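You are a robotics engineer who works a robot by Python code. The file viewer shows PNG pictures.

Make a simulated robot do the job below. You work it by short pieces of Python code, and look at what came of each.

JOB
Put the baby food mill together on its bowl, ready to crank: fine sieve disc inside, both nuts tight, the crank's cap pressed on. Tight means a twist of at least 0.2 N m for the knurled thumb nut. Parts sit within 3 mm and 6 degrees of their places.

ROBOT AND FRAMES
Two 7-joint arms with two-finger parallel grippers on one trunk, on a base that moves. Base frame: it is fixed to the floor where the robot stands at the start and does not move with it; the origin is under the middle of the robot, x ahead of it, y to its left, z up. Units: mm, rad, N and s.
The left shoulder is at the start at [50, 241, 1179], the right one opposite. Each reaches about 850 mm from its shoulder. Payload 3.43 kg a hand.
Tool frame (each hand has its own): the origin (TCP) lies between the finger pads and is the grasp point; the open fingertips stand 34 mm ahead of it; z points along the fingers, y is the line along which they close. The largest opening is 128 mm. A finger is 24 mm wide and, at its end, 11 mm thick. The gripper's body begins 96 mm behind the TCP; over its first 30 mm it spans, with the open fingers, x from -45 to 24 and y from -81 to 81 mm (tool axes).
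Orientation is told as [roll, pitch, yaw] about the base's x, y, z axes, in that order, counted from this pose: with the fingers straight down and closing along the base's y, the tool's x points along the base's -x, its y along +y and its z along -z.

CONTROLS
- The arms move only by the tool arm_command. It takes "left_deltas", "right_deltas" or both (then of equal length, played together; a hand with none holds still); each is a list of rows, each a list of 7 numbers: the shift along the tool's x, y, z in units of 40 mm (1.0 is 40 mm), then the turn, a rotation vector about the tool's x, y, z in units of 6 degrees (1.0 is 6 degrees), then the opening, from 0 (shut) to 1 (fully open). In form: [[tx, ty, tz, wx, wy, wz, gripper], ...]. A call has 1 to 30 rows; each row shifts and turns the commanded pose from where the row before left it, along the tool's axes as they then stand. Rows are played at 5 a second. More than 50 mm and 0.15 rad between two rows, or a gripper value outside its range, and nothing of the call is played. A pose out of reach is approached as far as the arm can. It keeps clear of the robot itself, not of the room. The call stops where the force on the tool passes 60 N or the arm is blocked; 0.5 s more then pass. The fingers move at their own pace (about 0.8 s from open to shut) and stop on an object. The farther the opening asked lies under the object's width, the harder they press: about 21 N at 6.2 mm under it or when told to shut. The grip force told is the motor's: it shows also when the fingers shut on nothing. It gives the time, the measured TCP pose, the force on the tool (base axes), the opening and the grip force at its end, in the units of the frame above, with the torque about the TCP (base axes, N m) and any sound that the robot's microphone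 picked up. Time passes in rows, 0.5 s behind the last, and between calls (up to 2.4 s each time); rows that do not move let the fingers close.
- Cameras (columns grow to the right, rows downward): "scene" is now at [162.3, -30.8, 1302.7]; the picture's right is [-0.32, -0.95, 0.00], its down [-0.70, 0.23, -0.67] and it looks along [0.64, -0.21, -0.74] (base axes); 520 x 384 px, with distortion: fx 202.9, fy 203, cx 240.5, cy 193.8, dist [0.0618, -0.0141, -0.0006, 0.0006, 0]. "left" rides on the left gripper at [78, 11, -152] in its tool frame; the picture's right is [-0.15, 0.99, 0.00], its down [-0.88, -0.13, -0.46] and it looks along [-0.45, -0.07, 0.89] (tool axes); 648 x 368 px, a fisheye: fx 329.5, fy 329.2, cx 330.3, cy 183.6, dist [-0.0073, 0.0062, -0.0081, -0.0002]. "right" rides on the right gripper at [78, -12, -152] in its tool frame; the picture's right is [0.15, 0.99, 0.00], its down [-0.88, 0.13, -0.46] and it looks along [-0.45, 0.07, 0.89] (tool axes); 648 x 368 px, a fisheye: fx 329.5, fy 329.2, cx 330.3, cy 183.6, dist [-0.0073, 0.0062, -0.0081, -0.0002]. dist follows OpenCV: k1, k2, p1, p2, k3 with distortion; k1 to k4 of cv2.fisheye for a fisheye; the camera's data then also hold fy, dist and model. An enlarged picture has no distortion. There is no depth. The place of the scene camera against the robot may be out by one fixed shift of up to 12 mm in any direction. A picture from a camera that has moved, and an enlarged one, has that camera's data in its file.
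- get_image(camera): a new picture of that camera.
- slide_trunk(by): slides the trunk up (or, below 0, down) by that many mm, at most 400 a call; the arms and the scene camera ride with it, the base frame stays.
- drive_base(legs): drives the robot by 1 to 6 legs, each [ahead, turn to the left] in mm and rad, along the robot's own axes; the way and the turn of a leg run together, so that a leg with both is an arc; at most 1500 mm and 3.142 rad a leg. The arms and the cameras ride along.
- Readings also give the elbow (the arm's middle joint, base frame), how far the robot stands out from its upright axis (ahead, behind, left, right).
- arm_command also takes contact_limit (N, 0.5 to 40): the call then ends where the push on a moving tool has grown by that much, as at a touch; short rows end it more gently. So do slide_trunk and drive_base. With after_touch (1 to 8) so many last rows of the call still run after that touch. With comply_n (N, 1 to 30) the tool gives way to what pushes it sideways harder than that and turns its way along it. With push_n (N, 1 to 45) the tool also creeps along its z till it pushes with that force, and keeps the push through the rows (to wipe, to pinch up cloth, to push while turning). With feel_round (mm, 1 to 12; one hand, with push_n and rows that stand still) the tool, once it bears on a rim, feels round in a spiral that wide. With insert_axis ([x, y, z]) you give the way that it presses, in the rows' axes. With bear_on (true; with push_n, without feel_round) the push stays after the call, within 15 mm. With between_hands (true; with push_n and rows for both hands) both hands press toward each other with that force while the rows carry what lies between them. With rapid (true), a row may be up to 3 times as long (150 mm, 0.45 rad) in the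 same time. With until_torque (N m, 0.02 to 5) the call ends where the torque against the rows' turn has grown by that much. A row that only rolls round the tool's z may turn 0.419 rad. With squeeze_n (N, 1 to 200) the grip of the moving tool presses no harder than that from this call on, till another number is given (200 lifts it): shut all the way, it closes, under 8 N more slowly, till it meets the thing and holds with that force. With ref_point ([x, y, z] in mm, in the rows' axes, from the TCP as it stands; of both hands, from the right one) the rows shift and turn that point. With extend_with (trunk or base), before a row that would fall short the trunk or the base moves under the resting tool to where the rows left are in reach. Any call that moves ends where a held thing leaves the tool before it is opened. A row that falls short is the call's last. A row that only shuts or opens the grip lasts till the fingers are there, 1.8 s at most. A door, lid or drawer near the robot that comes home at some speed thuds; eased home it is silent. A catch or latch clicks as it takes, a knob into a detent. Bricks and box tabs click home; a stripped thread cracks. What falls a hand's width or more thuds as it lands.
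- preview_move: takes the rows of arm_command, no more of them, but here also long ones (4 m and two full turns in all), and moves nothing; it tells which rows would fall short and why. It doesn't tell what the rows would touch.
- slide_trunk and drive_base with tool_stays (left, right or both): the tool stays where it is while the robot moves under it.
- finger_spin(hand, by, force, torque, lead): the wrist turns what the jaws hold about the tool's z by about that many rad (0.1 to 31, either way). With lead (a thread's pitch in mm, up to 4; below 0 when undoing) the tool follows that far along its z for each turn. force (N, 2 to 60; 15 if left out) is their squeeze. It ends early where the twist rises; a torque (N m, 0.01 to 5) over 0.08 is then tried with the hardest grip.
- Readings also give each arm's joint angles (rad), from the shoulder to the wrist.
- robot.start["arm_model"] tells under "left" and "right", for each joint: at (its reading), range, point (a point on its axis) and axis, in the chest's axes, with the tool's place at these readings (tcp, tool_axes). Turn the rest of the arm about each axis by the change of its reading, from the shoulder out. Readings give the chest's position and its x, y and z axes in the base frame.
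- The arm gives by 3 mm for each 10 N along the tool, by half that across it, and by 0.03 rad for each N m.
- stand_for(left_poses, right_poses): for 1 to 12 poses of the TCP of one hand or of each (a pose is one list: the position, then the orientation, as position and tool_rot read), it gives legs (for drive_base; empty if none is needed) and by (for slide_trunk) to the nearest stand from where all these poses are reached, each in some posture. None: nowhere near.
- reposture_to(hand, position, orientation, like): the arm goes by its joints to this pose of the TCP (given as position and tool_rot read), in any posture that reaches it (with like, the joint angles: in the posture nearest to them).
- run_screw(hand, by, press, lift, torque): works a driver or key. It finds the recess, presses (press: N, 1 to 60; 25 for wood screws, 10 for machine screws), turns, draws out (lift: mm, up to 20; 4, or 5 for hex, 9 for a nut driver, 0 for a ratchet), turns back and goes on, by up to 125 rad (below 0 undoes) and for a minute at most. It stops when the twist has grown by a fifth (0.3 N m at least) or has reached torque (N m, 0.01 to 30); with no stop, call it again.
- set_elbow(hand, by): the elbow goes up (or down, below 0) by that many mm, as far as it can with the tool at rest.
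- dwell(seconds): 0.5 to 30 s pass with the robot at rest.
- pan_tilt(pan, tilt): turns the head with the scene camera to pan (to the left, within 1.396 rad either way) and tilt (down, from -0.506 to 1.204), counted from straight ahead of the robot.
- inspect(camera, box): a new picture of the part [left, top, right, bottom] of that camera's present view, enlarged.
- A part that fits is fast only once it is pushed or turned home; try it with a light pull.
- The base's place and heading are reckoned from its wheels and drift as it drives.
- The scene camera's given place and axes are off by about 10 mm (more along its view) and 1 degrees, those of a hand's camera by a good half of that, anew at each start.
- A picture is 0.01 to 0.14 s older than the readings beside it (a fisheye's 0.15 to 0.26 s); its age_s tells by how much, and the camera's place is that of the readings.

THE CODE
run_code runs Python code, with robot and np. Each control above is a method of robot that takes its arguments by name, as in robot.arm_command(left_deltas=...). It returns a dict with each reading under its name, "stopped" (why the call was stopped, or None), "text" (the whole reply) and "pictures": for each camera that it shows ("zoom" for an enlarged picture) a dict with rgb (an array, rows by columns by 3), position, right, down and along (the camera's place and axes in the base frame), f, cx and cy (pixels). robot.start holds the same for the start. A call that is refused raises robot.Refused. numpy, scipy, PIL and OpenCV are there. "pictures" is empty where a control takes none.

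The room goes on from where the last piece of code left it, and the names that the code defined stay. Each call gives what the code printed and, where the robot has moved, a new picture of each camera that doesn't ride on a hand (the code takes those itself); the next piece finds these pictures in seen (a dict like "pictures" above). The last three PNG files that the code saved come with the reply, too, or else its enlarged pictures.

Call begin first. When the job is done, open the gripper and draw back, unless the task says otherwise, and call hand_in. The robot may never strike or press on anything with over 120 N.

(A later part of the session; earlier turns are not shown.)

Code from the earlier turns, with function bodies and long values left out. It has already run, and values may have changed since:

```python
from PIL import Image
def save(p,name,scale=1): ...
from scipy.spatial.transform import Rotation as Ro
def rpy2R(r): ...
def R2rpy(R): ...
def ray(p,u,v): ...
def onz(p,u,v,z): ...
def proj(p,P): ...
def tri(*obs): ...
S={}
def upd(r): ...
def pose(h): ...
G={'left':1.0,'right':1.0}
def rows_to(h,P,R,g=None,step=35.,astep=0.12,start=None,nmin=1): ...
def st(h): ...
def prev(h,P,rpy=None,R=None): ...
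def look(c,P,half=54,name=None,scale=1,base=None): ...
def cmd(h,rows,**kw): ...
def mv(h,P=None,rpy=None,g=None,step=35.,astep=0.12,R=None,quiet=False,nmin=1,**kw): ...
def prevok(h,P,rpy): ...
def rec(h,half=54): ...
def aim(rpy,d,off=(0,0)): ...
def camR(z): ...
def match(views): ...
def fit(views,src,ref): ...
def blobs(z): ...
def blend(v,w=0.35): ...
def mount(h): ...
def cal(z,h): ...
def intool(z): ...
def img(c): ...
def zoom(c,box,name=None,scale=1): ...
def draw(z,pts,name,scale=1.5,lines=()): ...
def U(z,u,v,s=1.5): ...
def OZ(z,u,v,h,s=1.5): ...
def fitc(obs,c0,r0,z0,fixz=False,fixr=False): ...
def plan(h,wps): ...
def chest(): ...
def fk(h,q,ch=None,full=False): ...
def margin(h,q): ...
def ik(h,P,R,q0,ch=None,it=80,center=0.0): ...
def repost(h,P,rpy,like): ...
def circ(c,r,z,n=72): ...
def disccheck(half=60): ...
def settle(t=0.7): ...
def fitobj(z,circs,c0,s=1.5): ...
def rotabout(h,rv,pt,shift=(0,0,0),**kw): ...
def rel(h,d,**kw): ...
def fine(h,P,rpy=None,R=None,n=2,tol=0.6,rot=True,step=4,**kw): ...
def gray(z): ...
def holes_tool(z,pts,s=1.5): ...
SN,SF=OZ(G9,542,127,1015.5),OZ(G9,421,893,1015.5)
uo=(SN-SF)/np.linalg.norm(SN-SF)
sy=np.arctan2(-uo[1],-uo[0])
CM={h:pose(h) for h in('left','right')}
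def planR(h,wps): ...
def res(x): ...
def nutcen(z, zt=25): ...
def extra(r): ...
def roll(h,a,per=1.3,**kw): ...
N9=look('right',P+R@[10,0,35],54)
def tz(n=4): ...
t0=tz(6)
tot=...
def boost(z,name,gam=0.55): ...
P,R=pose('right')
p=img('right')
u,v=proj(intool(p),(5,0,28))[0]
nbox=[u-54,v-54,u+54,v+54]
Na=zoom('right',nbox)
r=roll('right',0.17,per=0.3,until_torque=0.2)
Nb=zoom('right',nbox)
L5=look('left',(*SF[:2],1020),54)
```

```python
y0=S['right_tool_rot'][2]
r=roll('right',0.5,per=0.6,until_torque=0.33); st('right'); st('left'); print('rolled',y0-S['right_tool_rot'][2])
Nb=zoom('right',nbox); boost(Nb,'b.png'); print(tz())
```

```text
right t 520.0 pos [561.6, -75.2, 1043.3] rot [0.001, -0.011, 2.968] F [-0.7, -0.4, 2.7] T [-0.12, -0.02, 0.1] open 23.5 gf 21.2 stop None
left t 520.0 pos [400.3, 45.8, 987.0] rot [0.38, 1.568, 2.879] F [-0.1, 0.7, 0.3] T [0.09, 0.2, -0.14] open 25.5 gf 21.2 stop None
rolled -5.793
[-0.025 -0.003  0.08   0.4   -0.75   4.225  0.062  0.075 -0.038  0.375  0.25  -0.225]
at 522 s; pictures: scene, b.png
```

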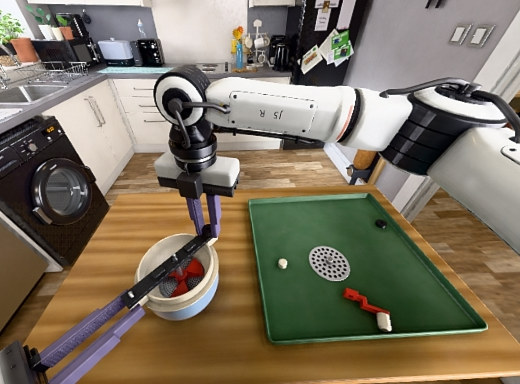

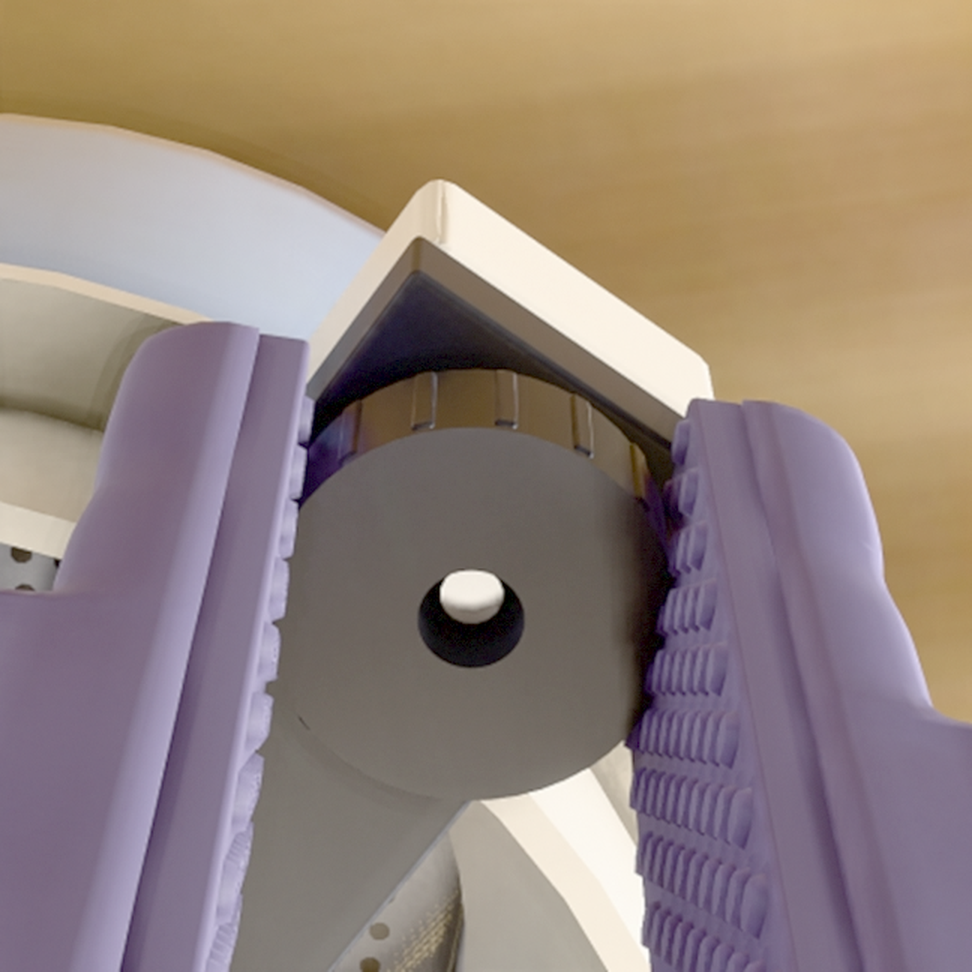

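```python
def regrip(back=0.0):
    mv('right',g=0.28,nmin=3,quiet=True)
    if back: roll('right',-back)
    mv('right',g=0,nmin=6,quiet=True,squeeze_n=200); settle(0.5)
def crop(z): return (255*(z['rgb'][200:460,150:480]/255.)**0.5).astype(np.uint8)
regrip(0.6)
ims=[crop(zoom('right',nbox))]
for i in range(3):
    y0=pose('right')[1]; r=roll('right',0.13,per=0.6); print('rolled',Ro.from_matrix(y0.T@pose('right')[1]).as_rotvec()[2].round(3),S['right_torque'],S['right_opening'])
    ims.append(crop(zoom('right',nbox)))
Image.fromarray(np.vstack(ims)).resize((495,1560)).save('a.png')
for T_ in (0.2,0.24,0.28):
    regrip(0.15); t=tz(3); y0=pose('right')[1]
    r=roll('right',0.25,per=0.6,until_torque=T_); print(T_,'base',t[2].round(3),'rolled',Ro.from_matrix(y0.T@pose('right')[1]).as_rotvec()[2].round(3),r['stopped'])
```

```text
rolled 0.12 [-0.02, 0.0, 0.21] 24.9
rolled 0.13 [-0.01, -0.04, 0.21] 24.8
rolled 0.131 [-0.02, -0.01, 0.12] 25.0
0.2 base 0.013 rolled 0.241 None
0.24 base 0.033 rolled 0.251 None
(resync)
stopped in row 4 (right hand): the torque grew by the amount asked; the commanded pose is now the measured one
0.28 base 0.003 rolled 0.227 stopped in row 4 (right hand): the torque grew by the amount asked; the commanded pose is now the measured one
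at 551 s; pictures: scene, a.png
```

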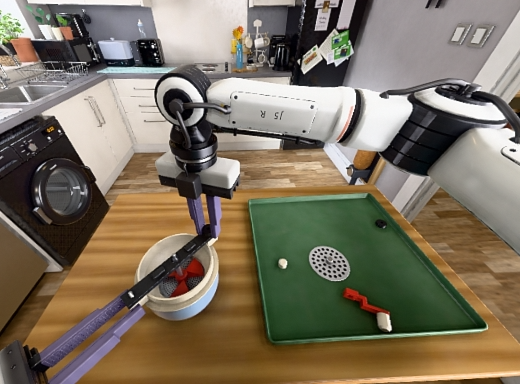

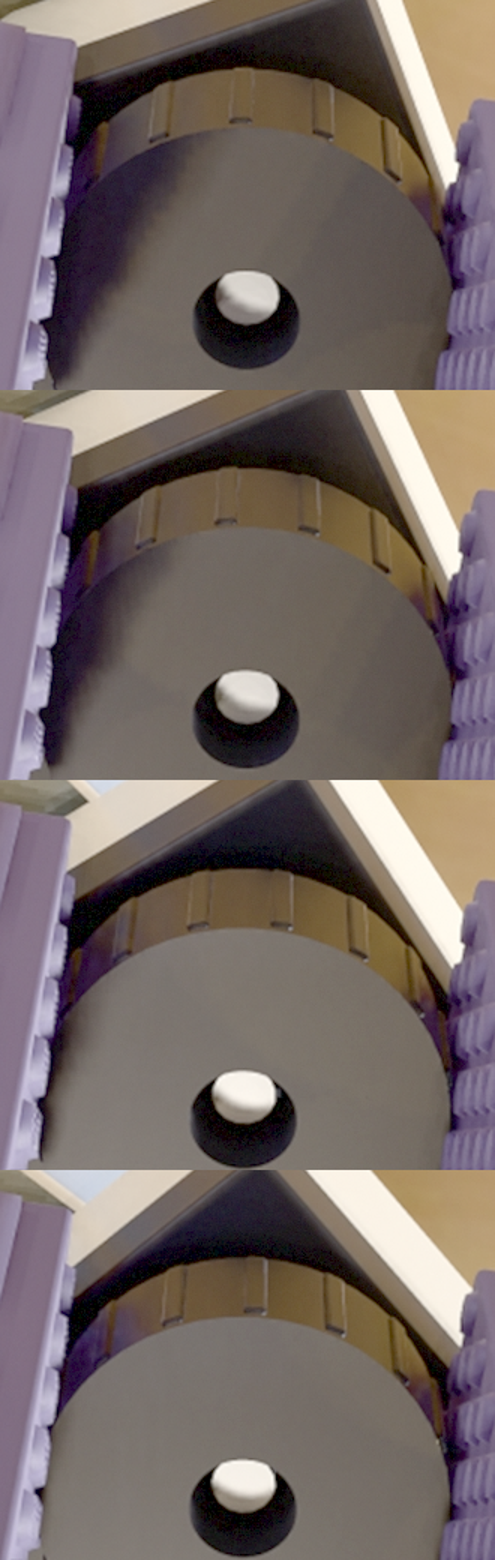

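```python
def strokes(n=3,a=0.8,per=1.0):
    ims=[]
    for i in range(n):
        mv('right',g=0.28,nmin=3,quiet=True); 
        if i: roll('right',-a)
        settle(0.5); ims.append(crop(zoom('right',nbox)))
        mv('right',g=0,nmin=6,quiet=True,squeeze_n=200); settle(0.5); T=[]
        for k in range(4):
            roll('right',a/4,per=per); T.append(S['right_torque'][2])
        print(T,S['right_wrist_force'],S['left_wrist_force'])
    mv('right',g=0.28,nmin=3,quiet=True); roll('right',-a); settle(0.5); ims.append(crop(zoom('right',nbox)))
    Image.fromarray(np.vstack(ims)).resize((495,390*len(ims))).save('a.png')
mv('right',g=0.28,nmin=3,quiet=True); roll('right',-0.8)
strokes(); st('right')
```

```text
[0.29, 0.27, 0.33, 0.34] [0.5, -0.3, 0.6] [0.7, 0.9, -0.1]
[0.21, 0.24, 0.18, 0.09] [0.1, -1.5, 0.1] [-0.4, 0.9, 0.1]
[0.23, 0.26, 0.18, 0.05] [-1.0, -1.9, -0.3] [-1.4, 0.7, 0.2]
right t 579.8 pos [562.8, -74.3, 1042.4] rot [-0.006, -0.011, -2.583] F [-0.1, -1.1, 0.1] T [0.02, -0.01, -0.02] open 35.3 gf 0.1 stop None
at 580 s; pictures: scene, a.png
```

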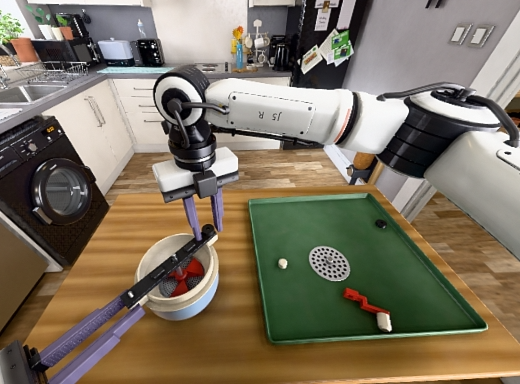

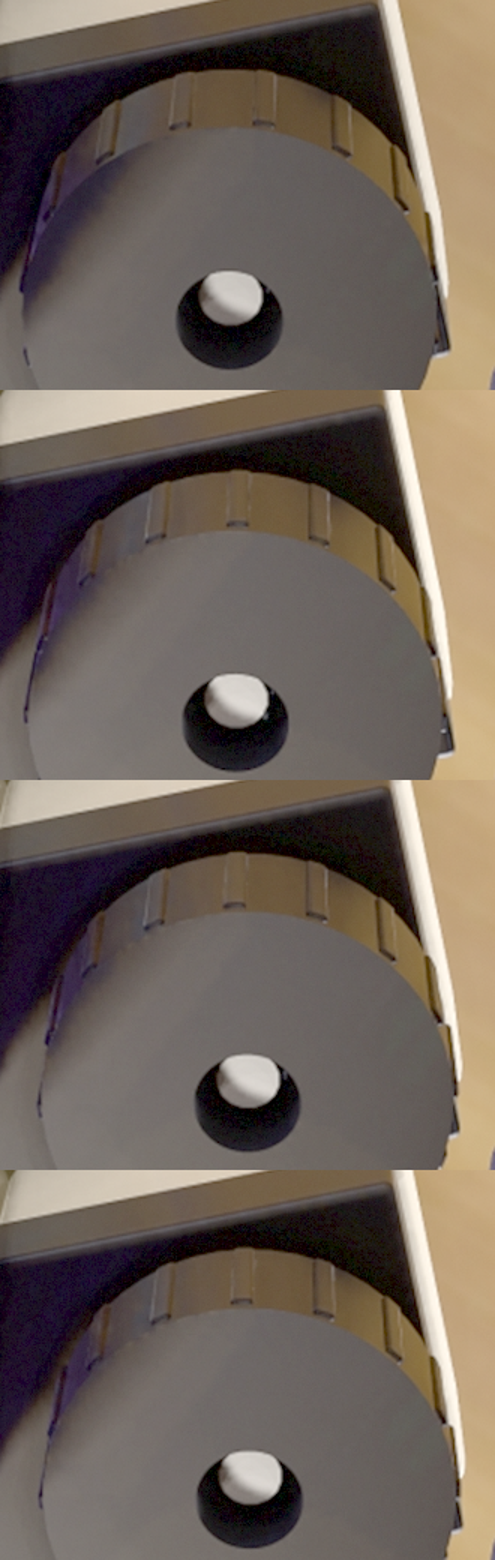

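```python
mv('right',g=0.33,nmin=2,quiet=True)
rel('right',(0,0,45),step=5,quiet=True)
mv('right',(575,-95,1110),[0,0,-0.65],step=15)
NB=np.array([712.3,-537.2])
mv('right',(*NB,1080),[0,0,-0.65],step=25,quiet=True)
mv('right',(*NB,1000),[0,0,-0.65],step=12,quiet=True)
mv('right',(*NB,952),[0,0,-0.65],step=4); settle(); st('right')
N2=look('right',(*NB,900),75); draw(N2,[(*NB,903),(*N2['tool'][0][:2],903)],'b.png')
```

```text
right t 587.0 pos [574.7, -95.4, 1110.5] rot [-0.001, 0.002, -0.642] F [0.6, -0.5, -0.5] T [0.02, -0.01, -0.01] open 42.5 gf 0.0 stop None
right t 595.7 pos [711.0, -538.6, 952.1] rot [-0.001, 0.004, -0.643] F [0.1, 0.2, 0.3] T [0.02, 0.01, -0.03] open 42.5 gf 0.0 stop None
right t 596.4 pos [711.1, -538.6, 952.4] rot [-0.001, 0.004, -0.643] F [-0.1, -0.4, 0.6] T [0.0, -0.02, 0.03] open 42.5 gf 0.0 stop None
at 596 s; pictures: scene, b.png
```

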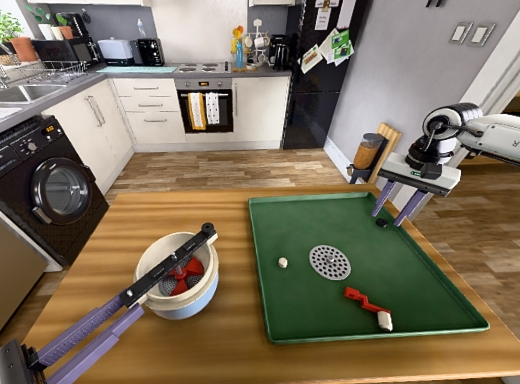

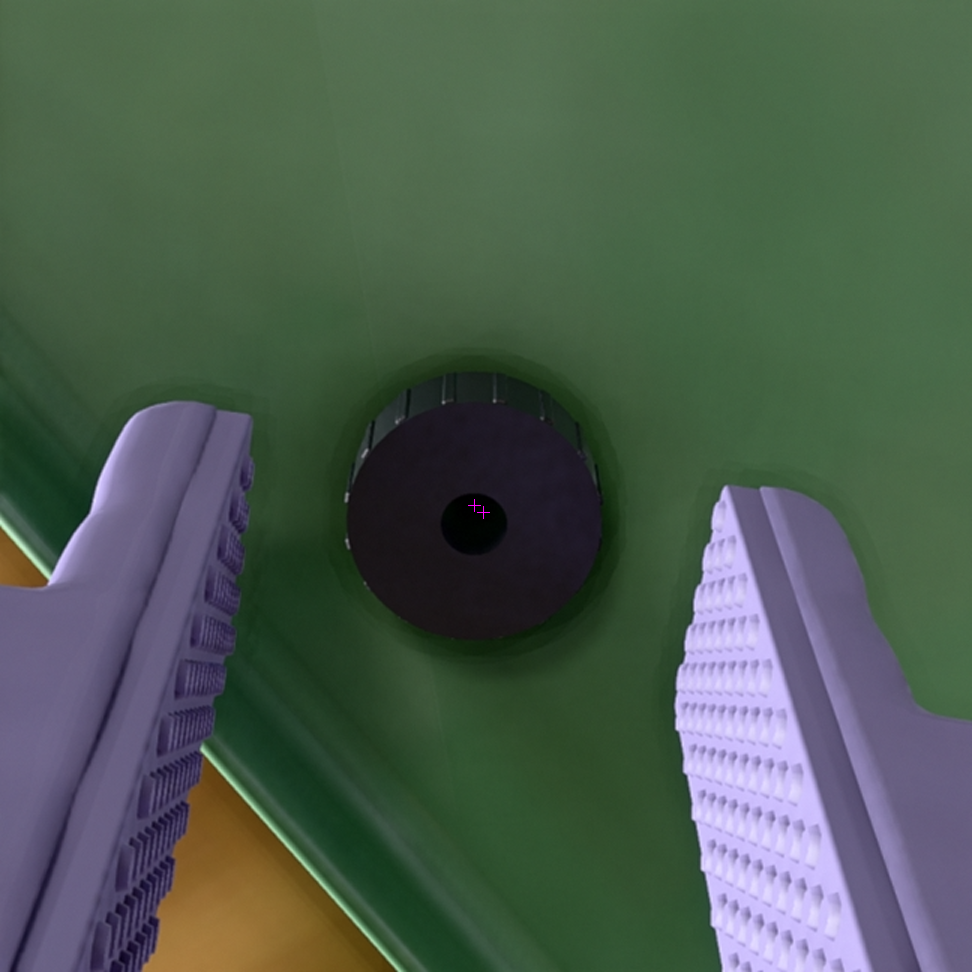

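```python
c=OZ(N2,474,524,903); d=c-N2['tool'][0]; print(c,d, OZ(N2,330,760,889),OZ(N2,470,900,889))
mv('right',CM['right'][0]+[d[0],d[1],0],[0,0,-1.4],step=3,astep=0.08); settle(0.5)
r=rel('right',(0,0,-26),step=2,contact_limit=3); settle(0.5); st('right')
N3=zoom('right',nbox); zt_=34-(903-(N3['tool'][0][2]-34)); print(zt_)
draw(intool(N3),[(0,0,zt_)],'a.png',lines=[circ((0,0),12.8,zt_)])
```

```text
[ 713.034 -538.662  903.   ] [  1.796  -0.982 -48.704] [ 735.918 -569.95   889.   ] [ 760.413 -564.708  889.   ]
right t 598.9 pos [712.8, -535.9, 950.0] rot [-0.001, 0.0, -1.394] F [-0.3, -0.2, 0.3] T [0.02, 0.01, -0.02] open 42.5 gf 0.1 stop None
right t 602.3 pos [712.2, -535.8, 924.5] rot [-0.001, 0.0, -1.394] F [0.1, -0.1, -0.6] T [0.01, -0.03, -0.02] open 42.5 gf 0.1 stop None
right t 602.8 pos [712.2, -535.8, 924.6] rot [-0.001, 0.0, -1.394] F [0.6, -0.6, 0.0] T [0.02, -0.01, 0.03] open 42.5 gf 0.1 stop None
21.323360701586125
at 603 s; pictures: scene, a.png
```

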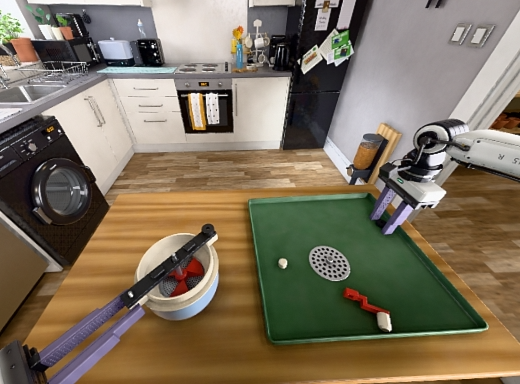

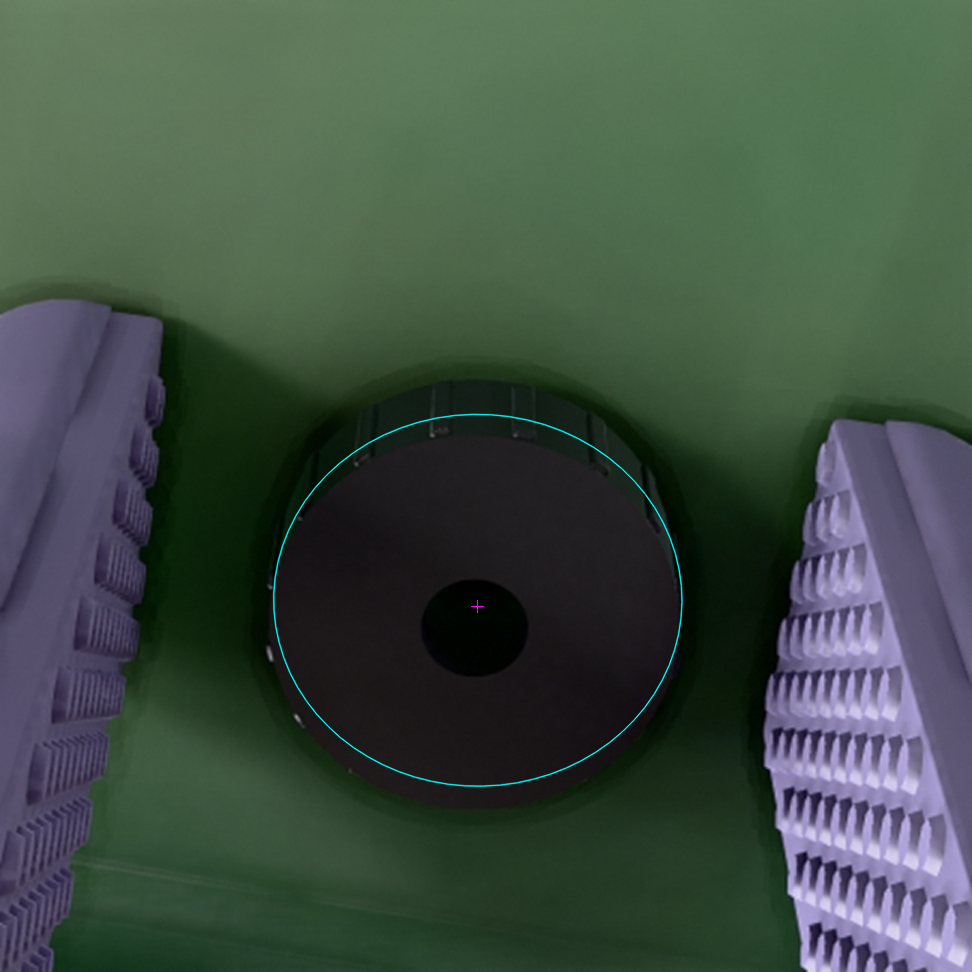

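```python
nc=OZ(intool(N3),475,628,21.3); print(nc); R=pose('right')[1]
rel('right',R@np.array([nc[0],nc[1],-1.0]),nmin=2,quiet=True); settle(0.5)
mv('right',g=0.23,nmin=3,quiet=True)
mv('right',g=0,nmin=6); settle(0.5)
rel('right',(0,0,30),step=4); settle(); st('right')
N4=zoom('right',nbox); draw(intool(N4),[(0,0,22.3)],'a.png',lines=[circ((0,0),12.8,22.3)])
print(plan('right',[((700,-520,1110),[0,0,-1.4]),((440,0,1110),[0,0,-1.4]),((427,26,1042),[0,0,-1.4]),((427,26,1042),[0,0,-3.0]),((427,26,1042),[0,0,-4.0])]))
for yw in (0,-1.4,-3,-4.5):
    q,e,el=ik('right',(427,26,1042),rpy2R([0,0,yw]),[1.9,-0.1,-1.75,1.3,-1.1,1.45,-0.8-yw-0.63],center=0.1); print(yw,q,e,el)
print(S['left_position'],img('left')['position'],S['left_elbow'],img('scene')['position'])
```

```text
[-1.536  0.083 21.3  ]
right t 607.0 pos [712.6, -538.9, 924.9] rot [-0.001, 0.0, -1.394] F [-0.2, -0.9, 0.8] T [-0.03, -0.03, 0.02] open 23.7 gf 21.2 stop None
right t 609.5 pos [713.4, -539.9, 957.4] rot [0.001, 0.0, -1.394] F [0.1, -0.6, 0.5] T [0.02, 0.0, -0.05] open 23.7 gf 21.2 stop None
right t 610.2 pos [713.3, -540.1, 957.1] rot [-0.001, 0.0, -1.394] F [0.3, 0.5, -0.2] T [0.0, 0.02, 0.0] open 23.7 gf 21.0 stop None
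every row is in reach
0 [ 1.945 -0.174 -1.76   1.451 -1.167  1.377 -1.315] 0.0009912465356888979 [ 483.992 -265.071 1328.089]
-1.4 [ 1.945 -0.174 -1.76   1.451 -1.167  1.377  0.085] 0.0009938576288065224 [ 483.94  -264.975 1328.079]
-3 [ 1.945 -0.174 -1.76   1.45  -1.167  1.378  1.685] 0.0009943722219439937 [ 483.922 -264.914 1328.037]
-4.5 [ 2.342 -0.332 -2.152  1.45  -0.58   1.047  2.892] 0.0032035086275951858 [ 406.45  -241.656 1413.508]
[401.4, 45.6, 986.8] [ 279.896  124.07  1059.066] [-66.8, 262.3, 1067.1] [ 290.2 -166.1 1358.6]
at 610 s; pictures: scene, a.png
```

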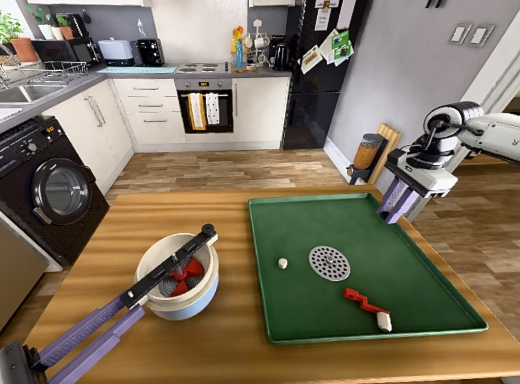

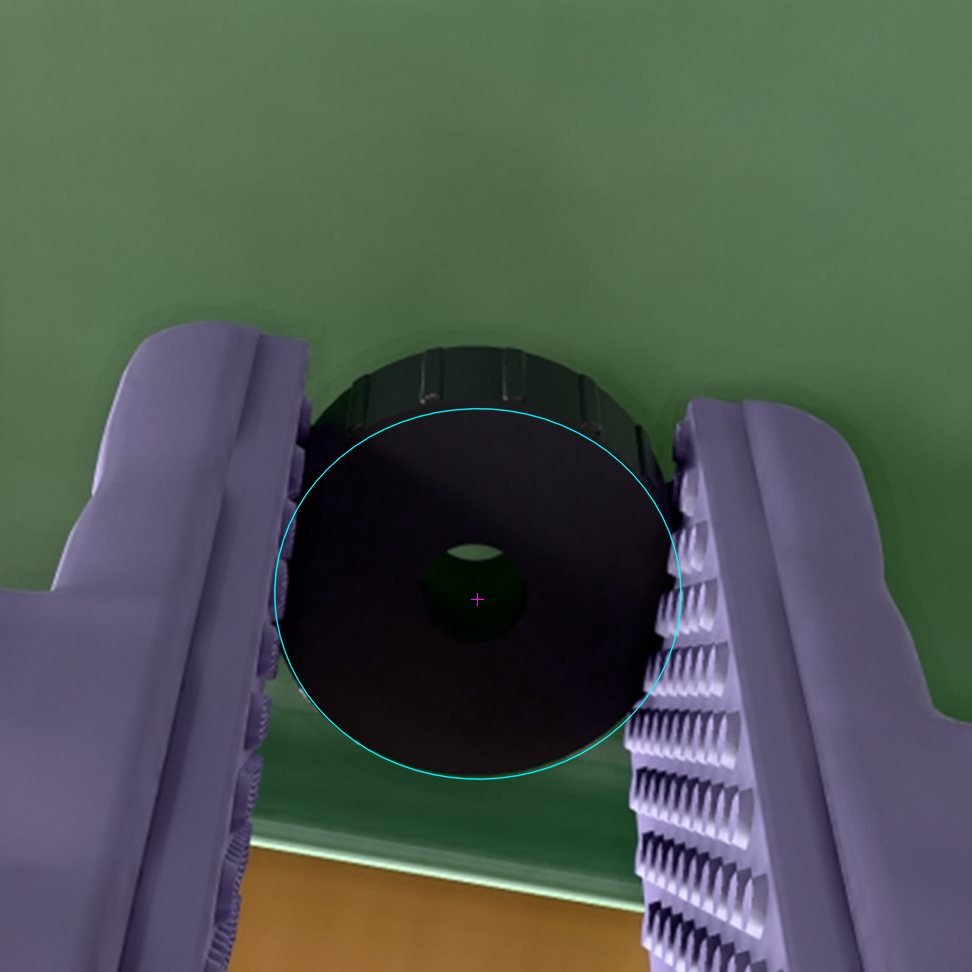

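```python
mv('right',(705,-525,1110),step=20,quiet=True)
Pw=np.array([*SN[:2],0])-uo*16
mv('right',(*Pw[:2],1110),[0,0,sy],step=25)
mv('right',(*Pw[:2],1062),[0,0,sy],step=4,contact_limit=5); settle(); st('right'); st('left')
P,R=pose('right'); N5=look('right',P+R@[10,0,35],54); draw(N5,[SN],'a.png')
p=img('left'); u,v=proj(p,(*SN[:2],1018))[0]; lbox=[u-54,v-54,u+54,v+54]
L4=zoom('left',lbox,'b.png',1.5)
save(img('right'),'c.png',1.5)
```

```text
right t 617.7 pos [437.5, 17.0, 1109.0] rot [-0.005, 0.004, -0.644] F [-0.5, -0.1, -0.2] T [0.02, 0.01, 0.0] open 23.7 gf 21.0 stop None
right t 620.7 pos [438.1, 16.4, 1059.7] rot [-0.003, 0.006, -0.644] F [-0.1, 0.1, 0.1] T [0.01, 0.0, 0.03] open 23.4 gf 20.8 stop None
right t 621.4 pos [438.2, 16.5, 1060.0] rot [-0.003, 0.006, -0.644] F [0.9, -0.8, -0.2] T [0.02, -0.03, 0.01] open 23.4 gf 20.9 stop None
left t 621.4 pos [401.4, 45.6, 986.8] rot [0.166, 1.564, 2.661] F [0.5, -0.2, -0.2] T [0.12, 0.12, -0.02] open 25.5 gf 20.8 stop None
at 621 s; pictures: scene, a.png, b.png, c.png
```

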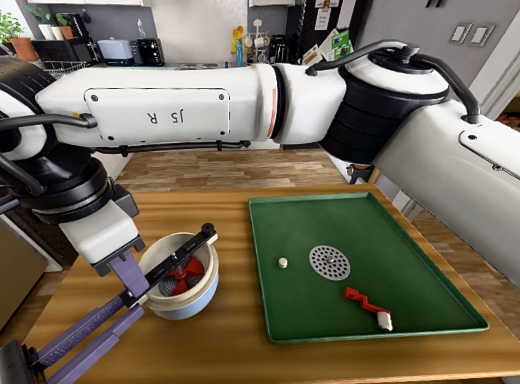

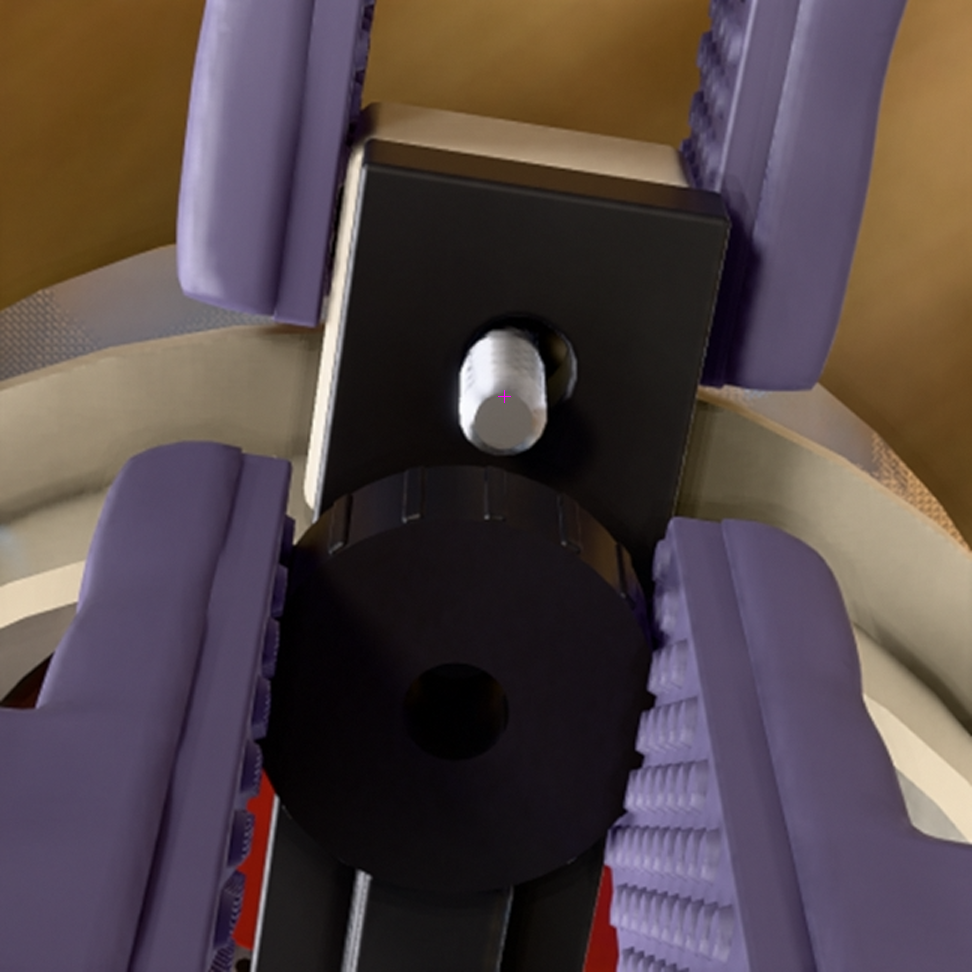

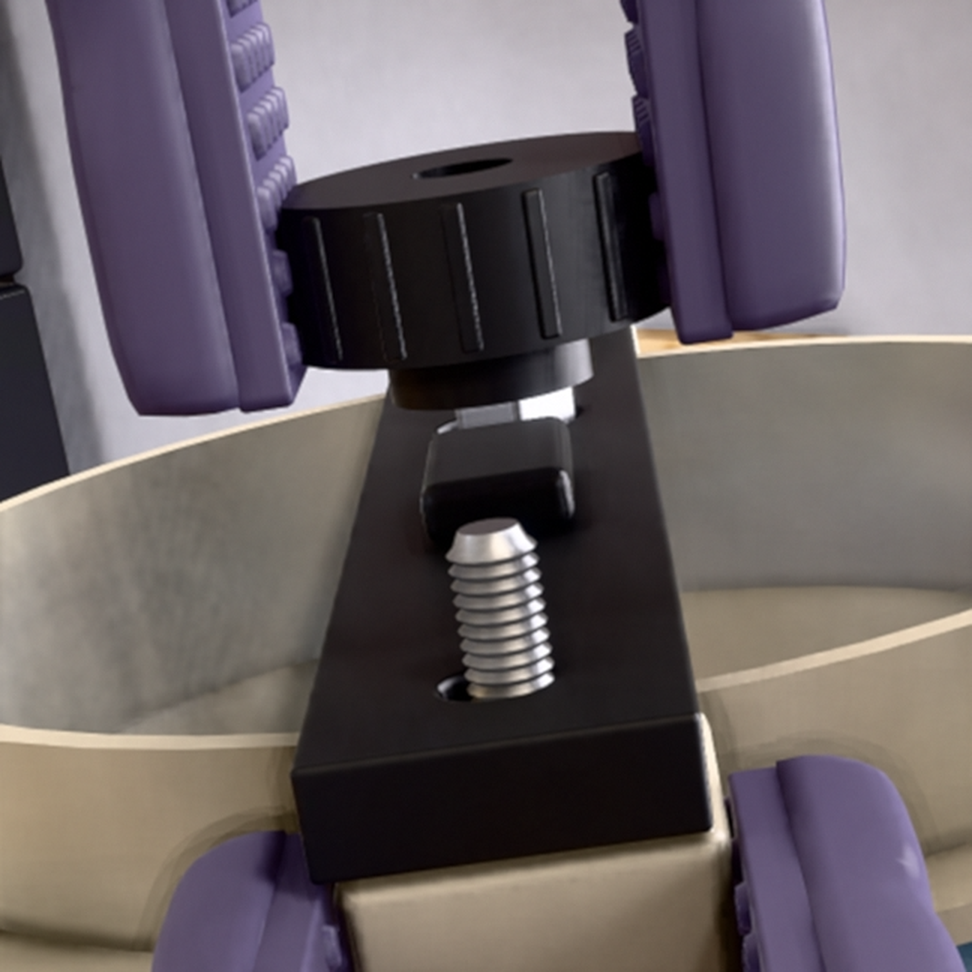

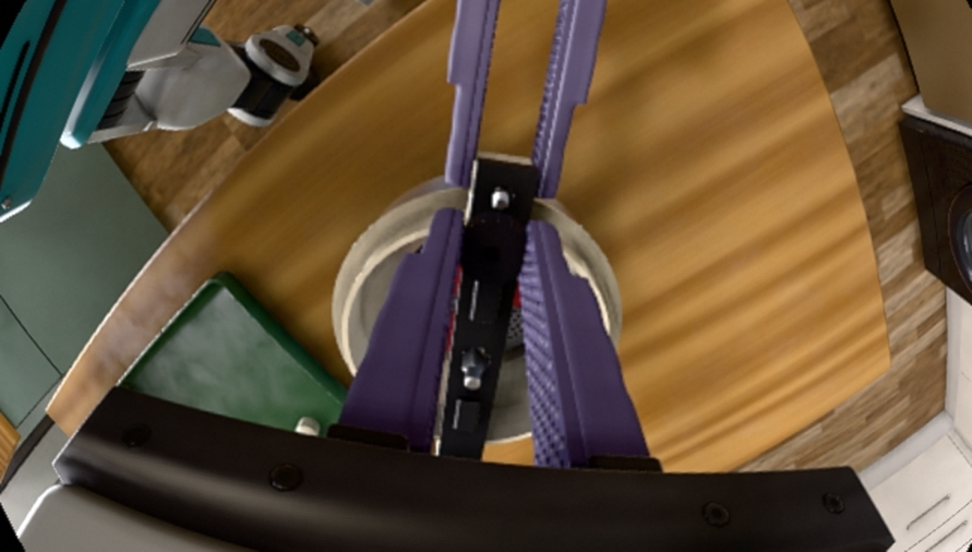

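```python
zt=intool(N5); nc=OZ(zt,457,711,22.3); print('nut',nc)
ts=tri(U(N5,502,423),U(L4,490,527)); tn=tri(U(N5,457,711),U(L4,464,168)); Pt,Rt=N5['tool']; print(ts,tn,Pt+Rt@nc)
sw=OZ(N5,502,423,1017); nb=Pt+Rt@np.array([nc[0],nc[1],36.6]); d=sw-nb; print(sw,nb,d)
rotabout('right',[0.002,-0.004,0],nb,shift=(d[0],d[1],d[2]+3.5),step=2); settle(); st('right')
L4=zoom('left',lbox,'b.png',1.5)
P,R=pose('right'); N6=look('right',P+R@[10,0,35],54); draw(N6,[sw],'a.png')
```

```text
nut [ 0.418 -0.193 22.3  ]
(array([ 428.286,   25.048, 1016.824]), [0.1, 0.1]) (array([ 437.653,   16.581, 1037.543]), [0.1, 0.1]) [ 437.434   16.64  1038.023]
[ 428.17    24.983 1017.   ] [ 437.343   16.659 1023.723] [-9.173  8.325 -6.723]
right t 623.1 pos [427.9, 25.7, 1057.8] rot [0.001, -0.002, -0.646] F [0.3, -0.8, 0.1] T [0.03, 0.01, -0.01] open 23.4 gf 20.8 stop None
right t 623.8 pos [428.0, 25.6, 1057.8] rot [0.003, -0.002, -0.646] F [-0.2, -0.5, -0.2] T [-0.01, 0.03, -0.01] open 23.4 gf 21.1 stop None
at 624 s; pictures: scene, b.png, a.png
```

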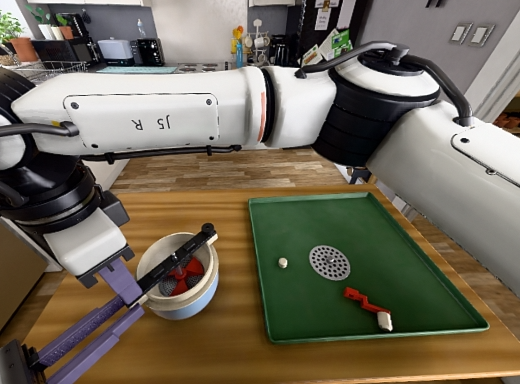

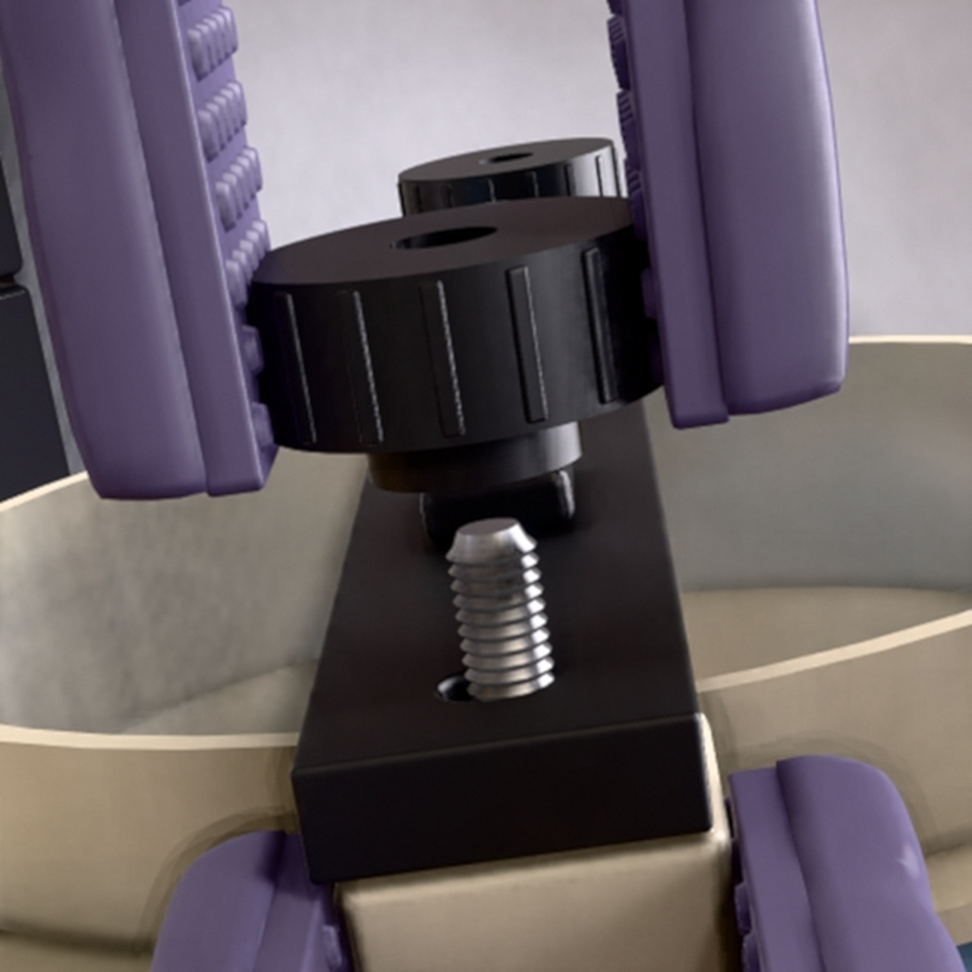

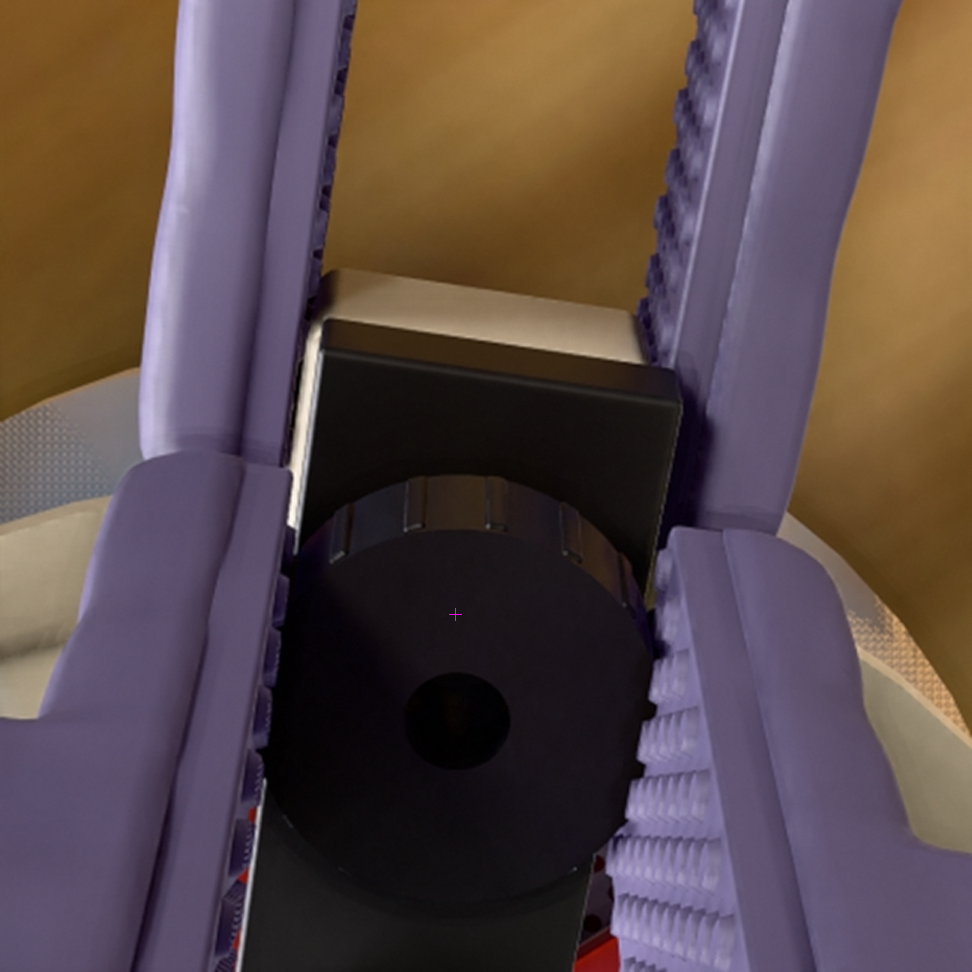

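```python
sh=(OZ(N6,323,349,1005)+OZ(N6,682,403,1005)-OZ(N5,365,165,1005)-OZ(N5,727,222,1005))/2
Pt,Rt=N6['tool']; e=Rt.T@(sw+sh-Pt); print(sh,e,nc)
e=e-nc; 
d=Rt@np.array([e[0],e[1],0]) if np.hypot(e[0],e[1])>0.7 else np.zeros(3)
print(d)
rel('right',(d[0],d[1],-1),nmin=2,quiet=True); settle(0.5)
r=rel('right',(0,0,-13),step=0.6,contact_limit=3); settle(); st('right'); st('left')
L4=zoom('left',lbox,'b.png',1.5)
```

```text
[-0.35   0.542  0.   ] [ 0.428 -0.153 41.348] [ 0.418 -0.193 22.3  ]
[0. 0. 0.]
(resync)
right t 627.0 pos [427.1, 25.1, 1053.2] rot [0.003, -0.002, -0.646] F [0.5, 0.8, -0.4] T [0.04, -0.02, -0.04] open 23.4 gf 20.6 stop stopped in row 8 (right hand): the force on the tool changed by as much as was asked; the commanded pose now lies on the row's line, as far along as the tool got
ERR 9.1 t: 627.0
 ... head pan, tilt: [-0.201, 0.702]
stopped in row 8 (right hand): the force on the tool changed by as much as was asked; the commanded pose now lies on the row's line, as far along as the tool got
right t 627.7 pos [427.0, 25.1, 1053.2] rot [0.003, -0.002, -0.646] F [0.4, 0.0, 1.2] T [-0.02, 0.0, 0.0] open 23.4 gf 20.8 stop None
left t 627.7 pos [401.4, 45.6, 986.8] rot [0.18, 1.564, 2.674] F [-0.5, -0.3, 0.2] T [0.05, 0.04, 0.06] open 25.5 gf 21.1 stop None
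at 628 s; pictures: scene, b.png
```

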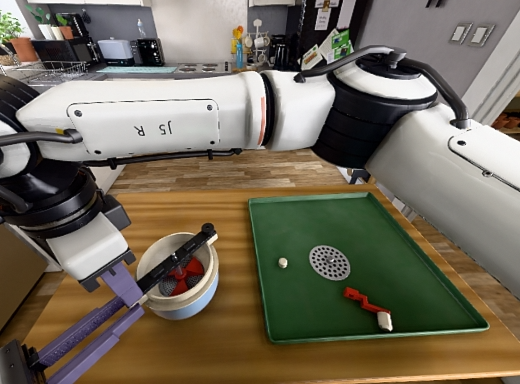

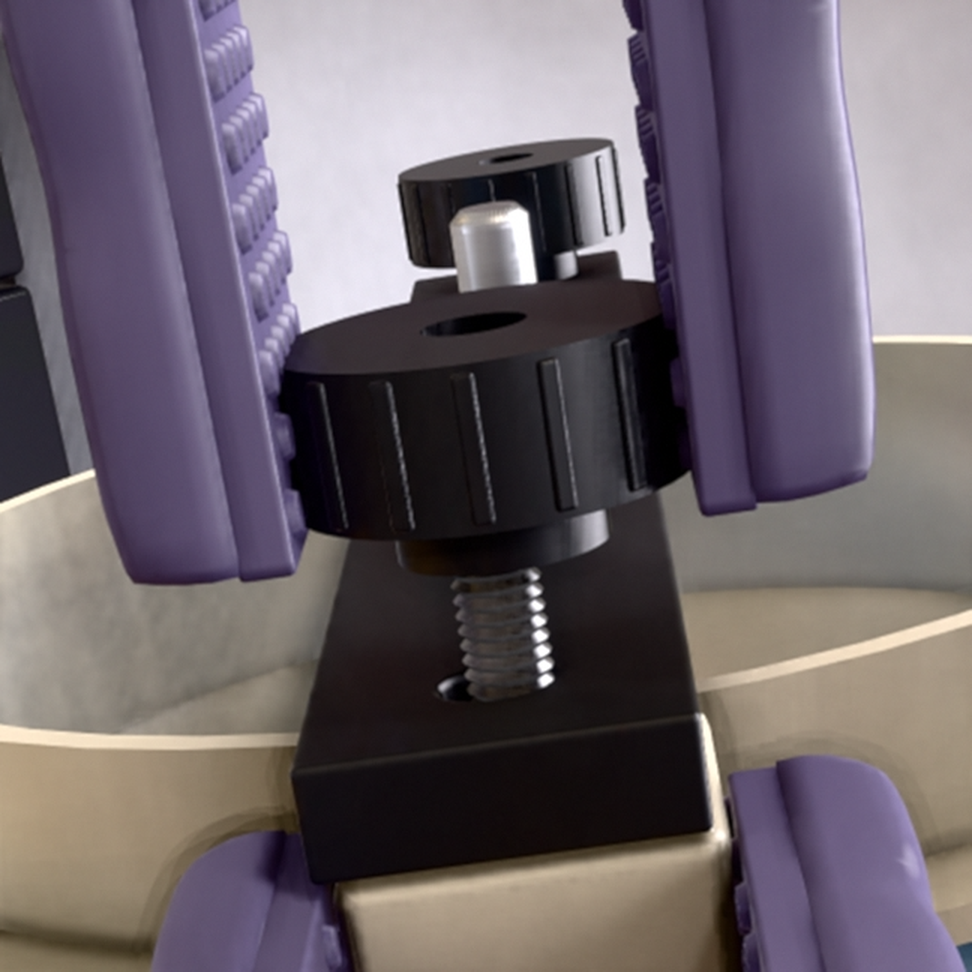

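```python
R=pose('right')[1]; d=R@np.array([0,0.7,0]); rel('right',d,nmin=2,quiet=True); settle(0.5)
r=rel('right',(0,0,-8),step=0.5,contact_limit=4); settle(); st('right'); st('left')
L4=zoom('left',lbox,'b.png',1.5)
```

```text
(resync)
right t 632.7 pos [427.2, 24.8, 1047.5] rot [0.001, -0.002, -0.646] F [0.5, 1.1, 0.4] T [-0.04, 0.03, 0.01] open 23.4 gf 21.2 stop stopped in row 16 (right hand): the force on the tool changed by as much as was asked; the commanded pose now lies on the row's line, as far along as the tool got
ERR 2.5 t: 632.7
 ... head pan, tilt: [-0.201, 0.702]
stopped in row 16 (right hand): the force on the tool changed by as much as was asked; the commanded pose now lies on the row's line, as far along as the tool got
right t 633.4 pos [427.1, 24.5, 1047.5] rot [0.001, 0.0, -0.646] F [0.1, 2.4, -0.1] T [0.01, 0.04, 0.01] open 23.4 gf 20.8 stop None
left t 633.4 pos [401.8, 45.3, 986.9] rot [0.276, 1.566, 2.77] F [0.2, -1.5, 1.3] T [0.0, -0.09, -0.01] open 25.5 gf 21.1 stop None
at 633 s; pictures: scene, b.png
```

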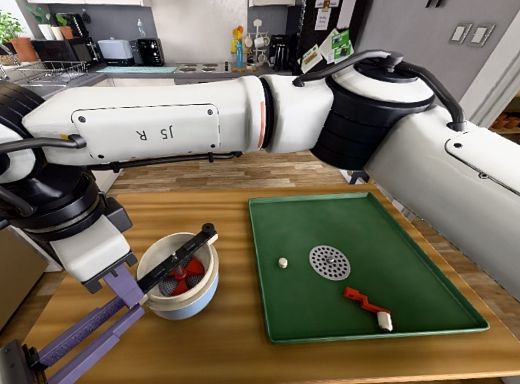

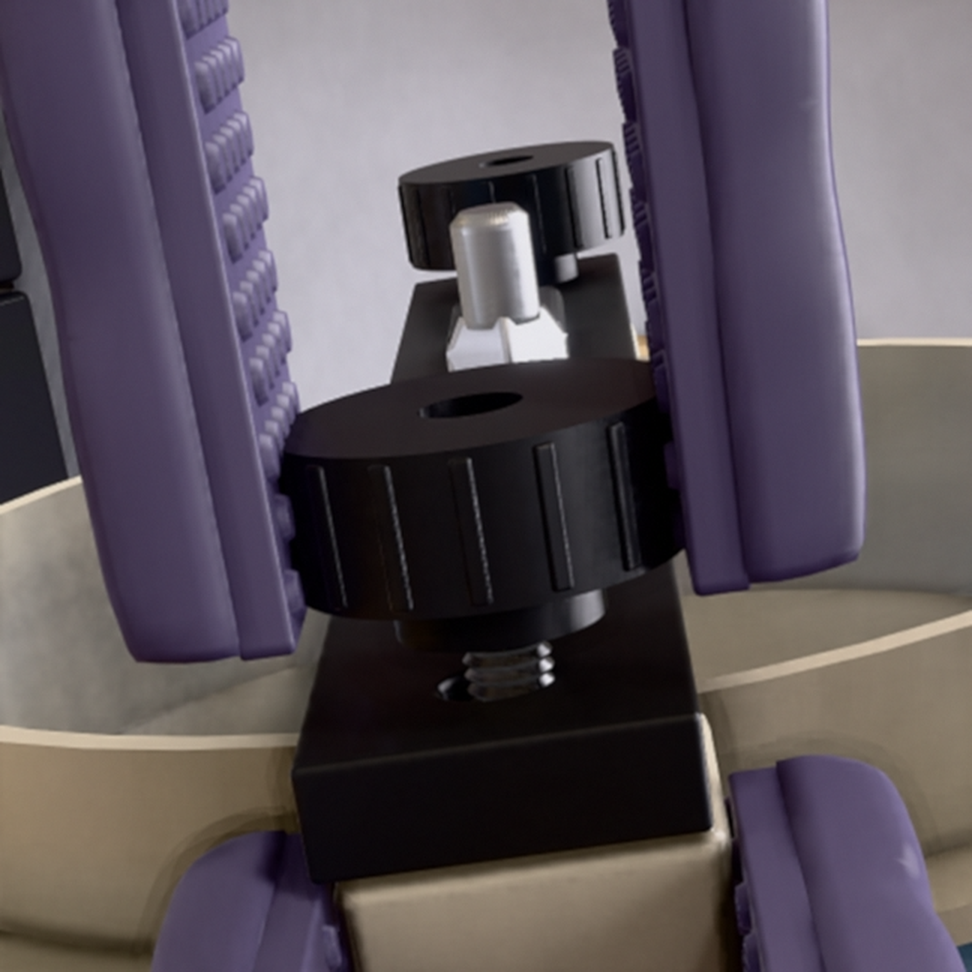

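```python
rows=[[0,0,0,0,0,1.3,0]]*24
print(robot.preview_move(right_deltas=rows)['text'])
r=cmd('right',rows,push_n=3,ref_point=[0.4,-0.2,22],until_torque=0.15); st('right'); st('left'); print(extra(r))
mv('right',g=0.3,nmin=4,quiet=True)
roll('right',-3.27); settle(); st('right')
N8=zoom('right',nbox); draw(intool(N8),[(0,0,22.3)],'a.png',lines=[circ((0,0),12.8,22.3)])
L4=zoom('left',lbox,'b.png',1.5)
```

```text
every row is in reach
(resync)
right t 638.6 pos [426.9, 24.6, 1047.7] rot [-0.005, -0.005, 2.37] F [0.0, 3.3, 2.3] T [-0.05, 0.0, 0.03] open 23.4 gf 20.9 stop None
left t 638.6 pos [401.9, 45.2, 986.8] rot [0.291, 1.565, 2.784] F [0.5, -3.7, -0.5] T [0.02, 0.02, -0.06] open 25.5 gf 20.7 stop None

right t 646.6 pos [426.0, 25.5, 1046.6] rot [0.003, 0.002, -0.653] F [-0.4, -0.6, 0.1] T [0.0, 0.01, 0.0] open 38.3 gf 0.1 stop None
at 647 s; pictures: scene, a.png, b.png
```

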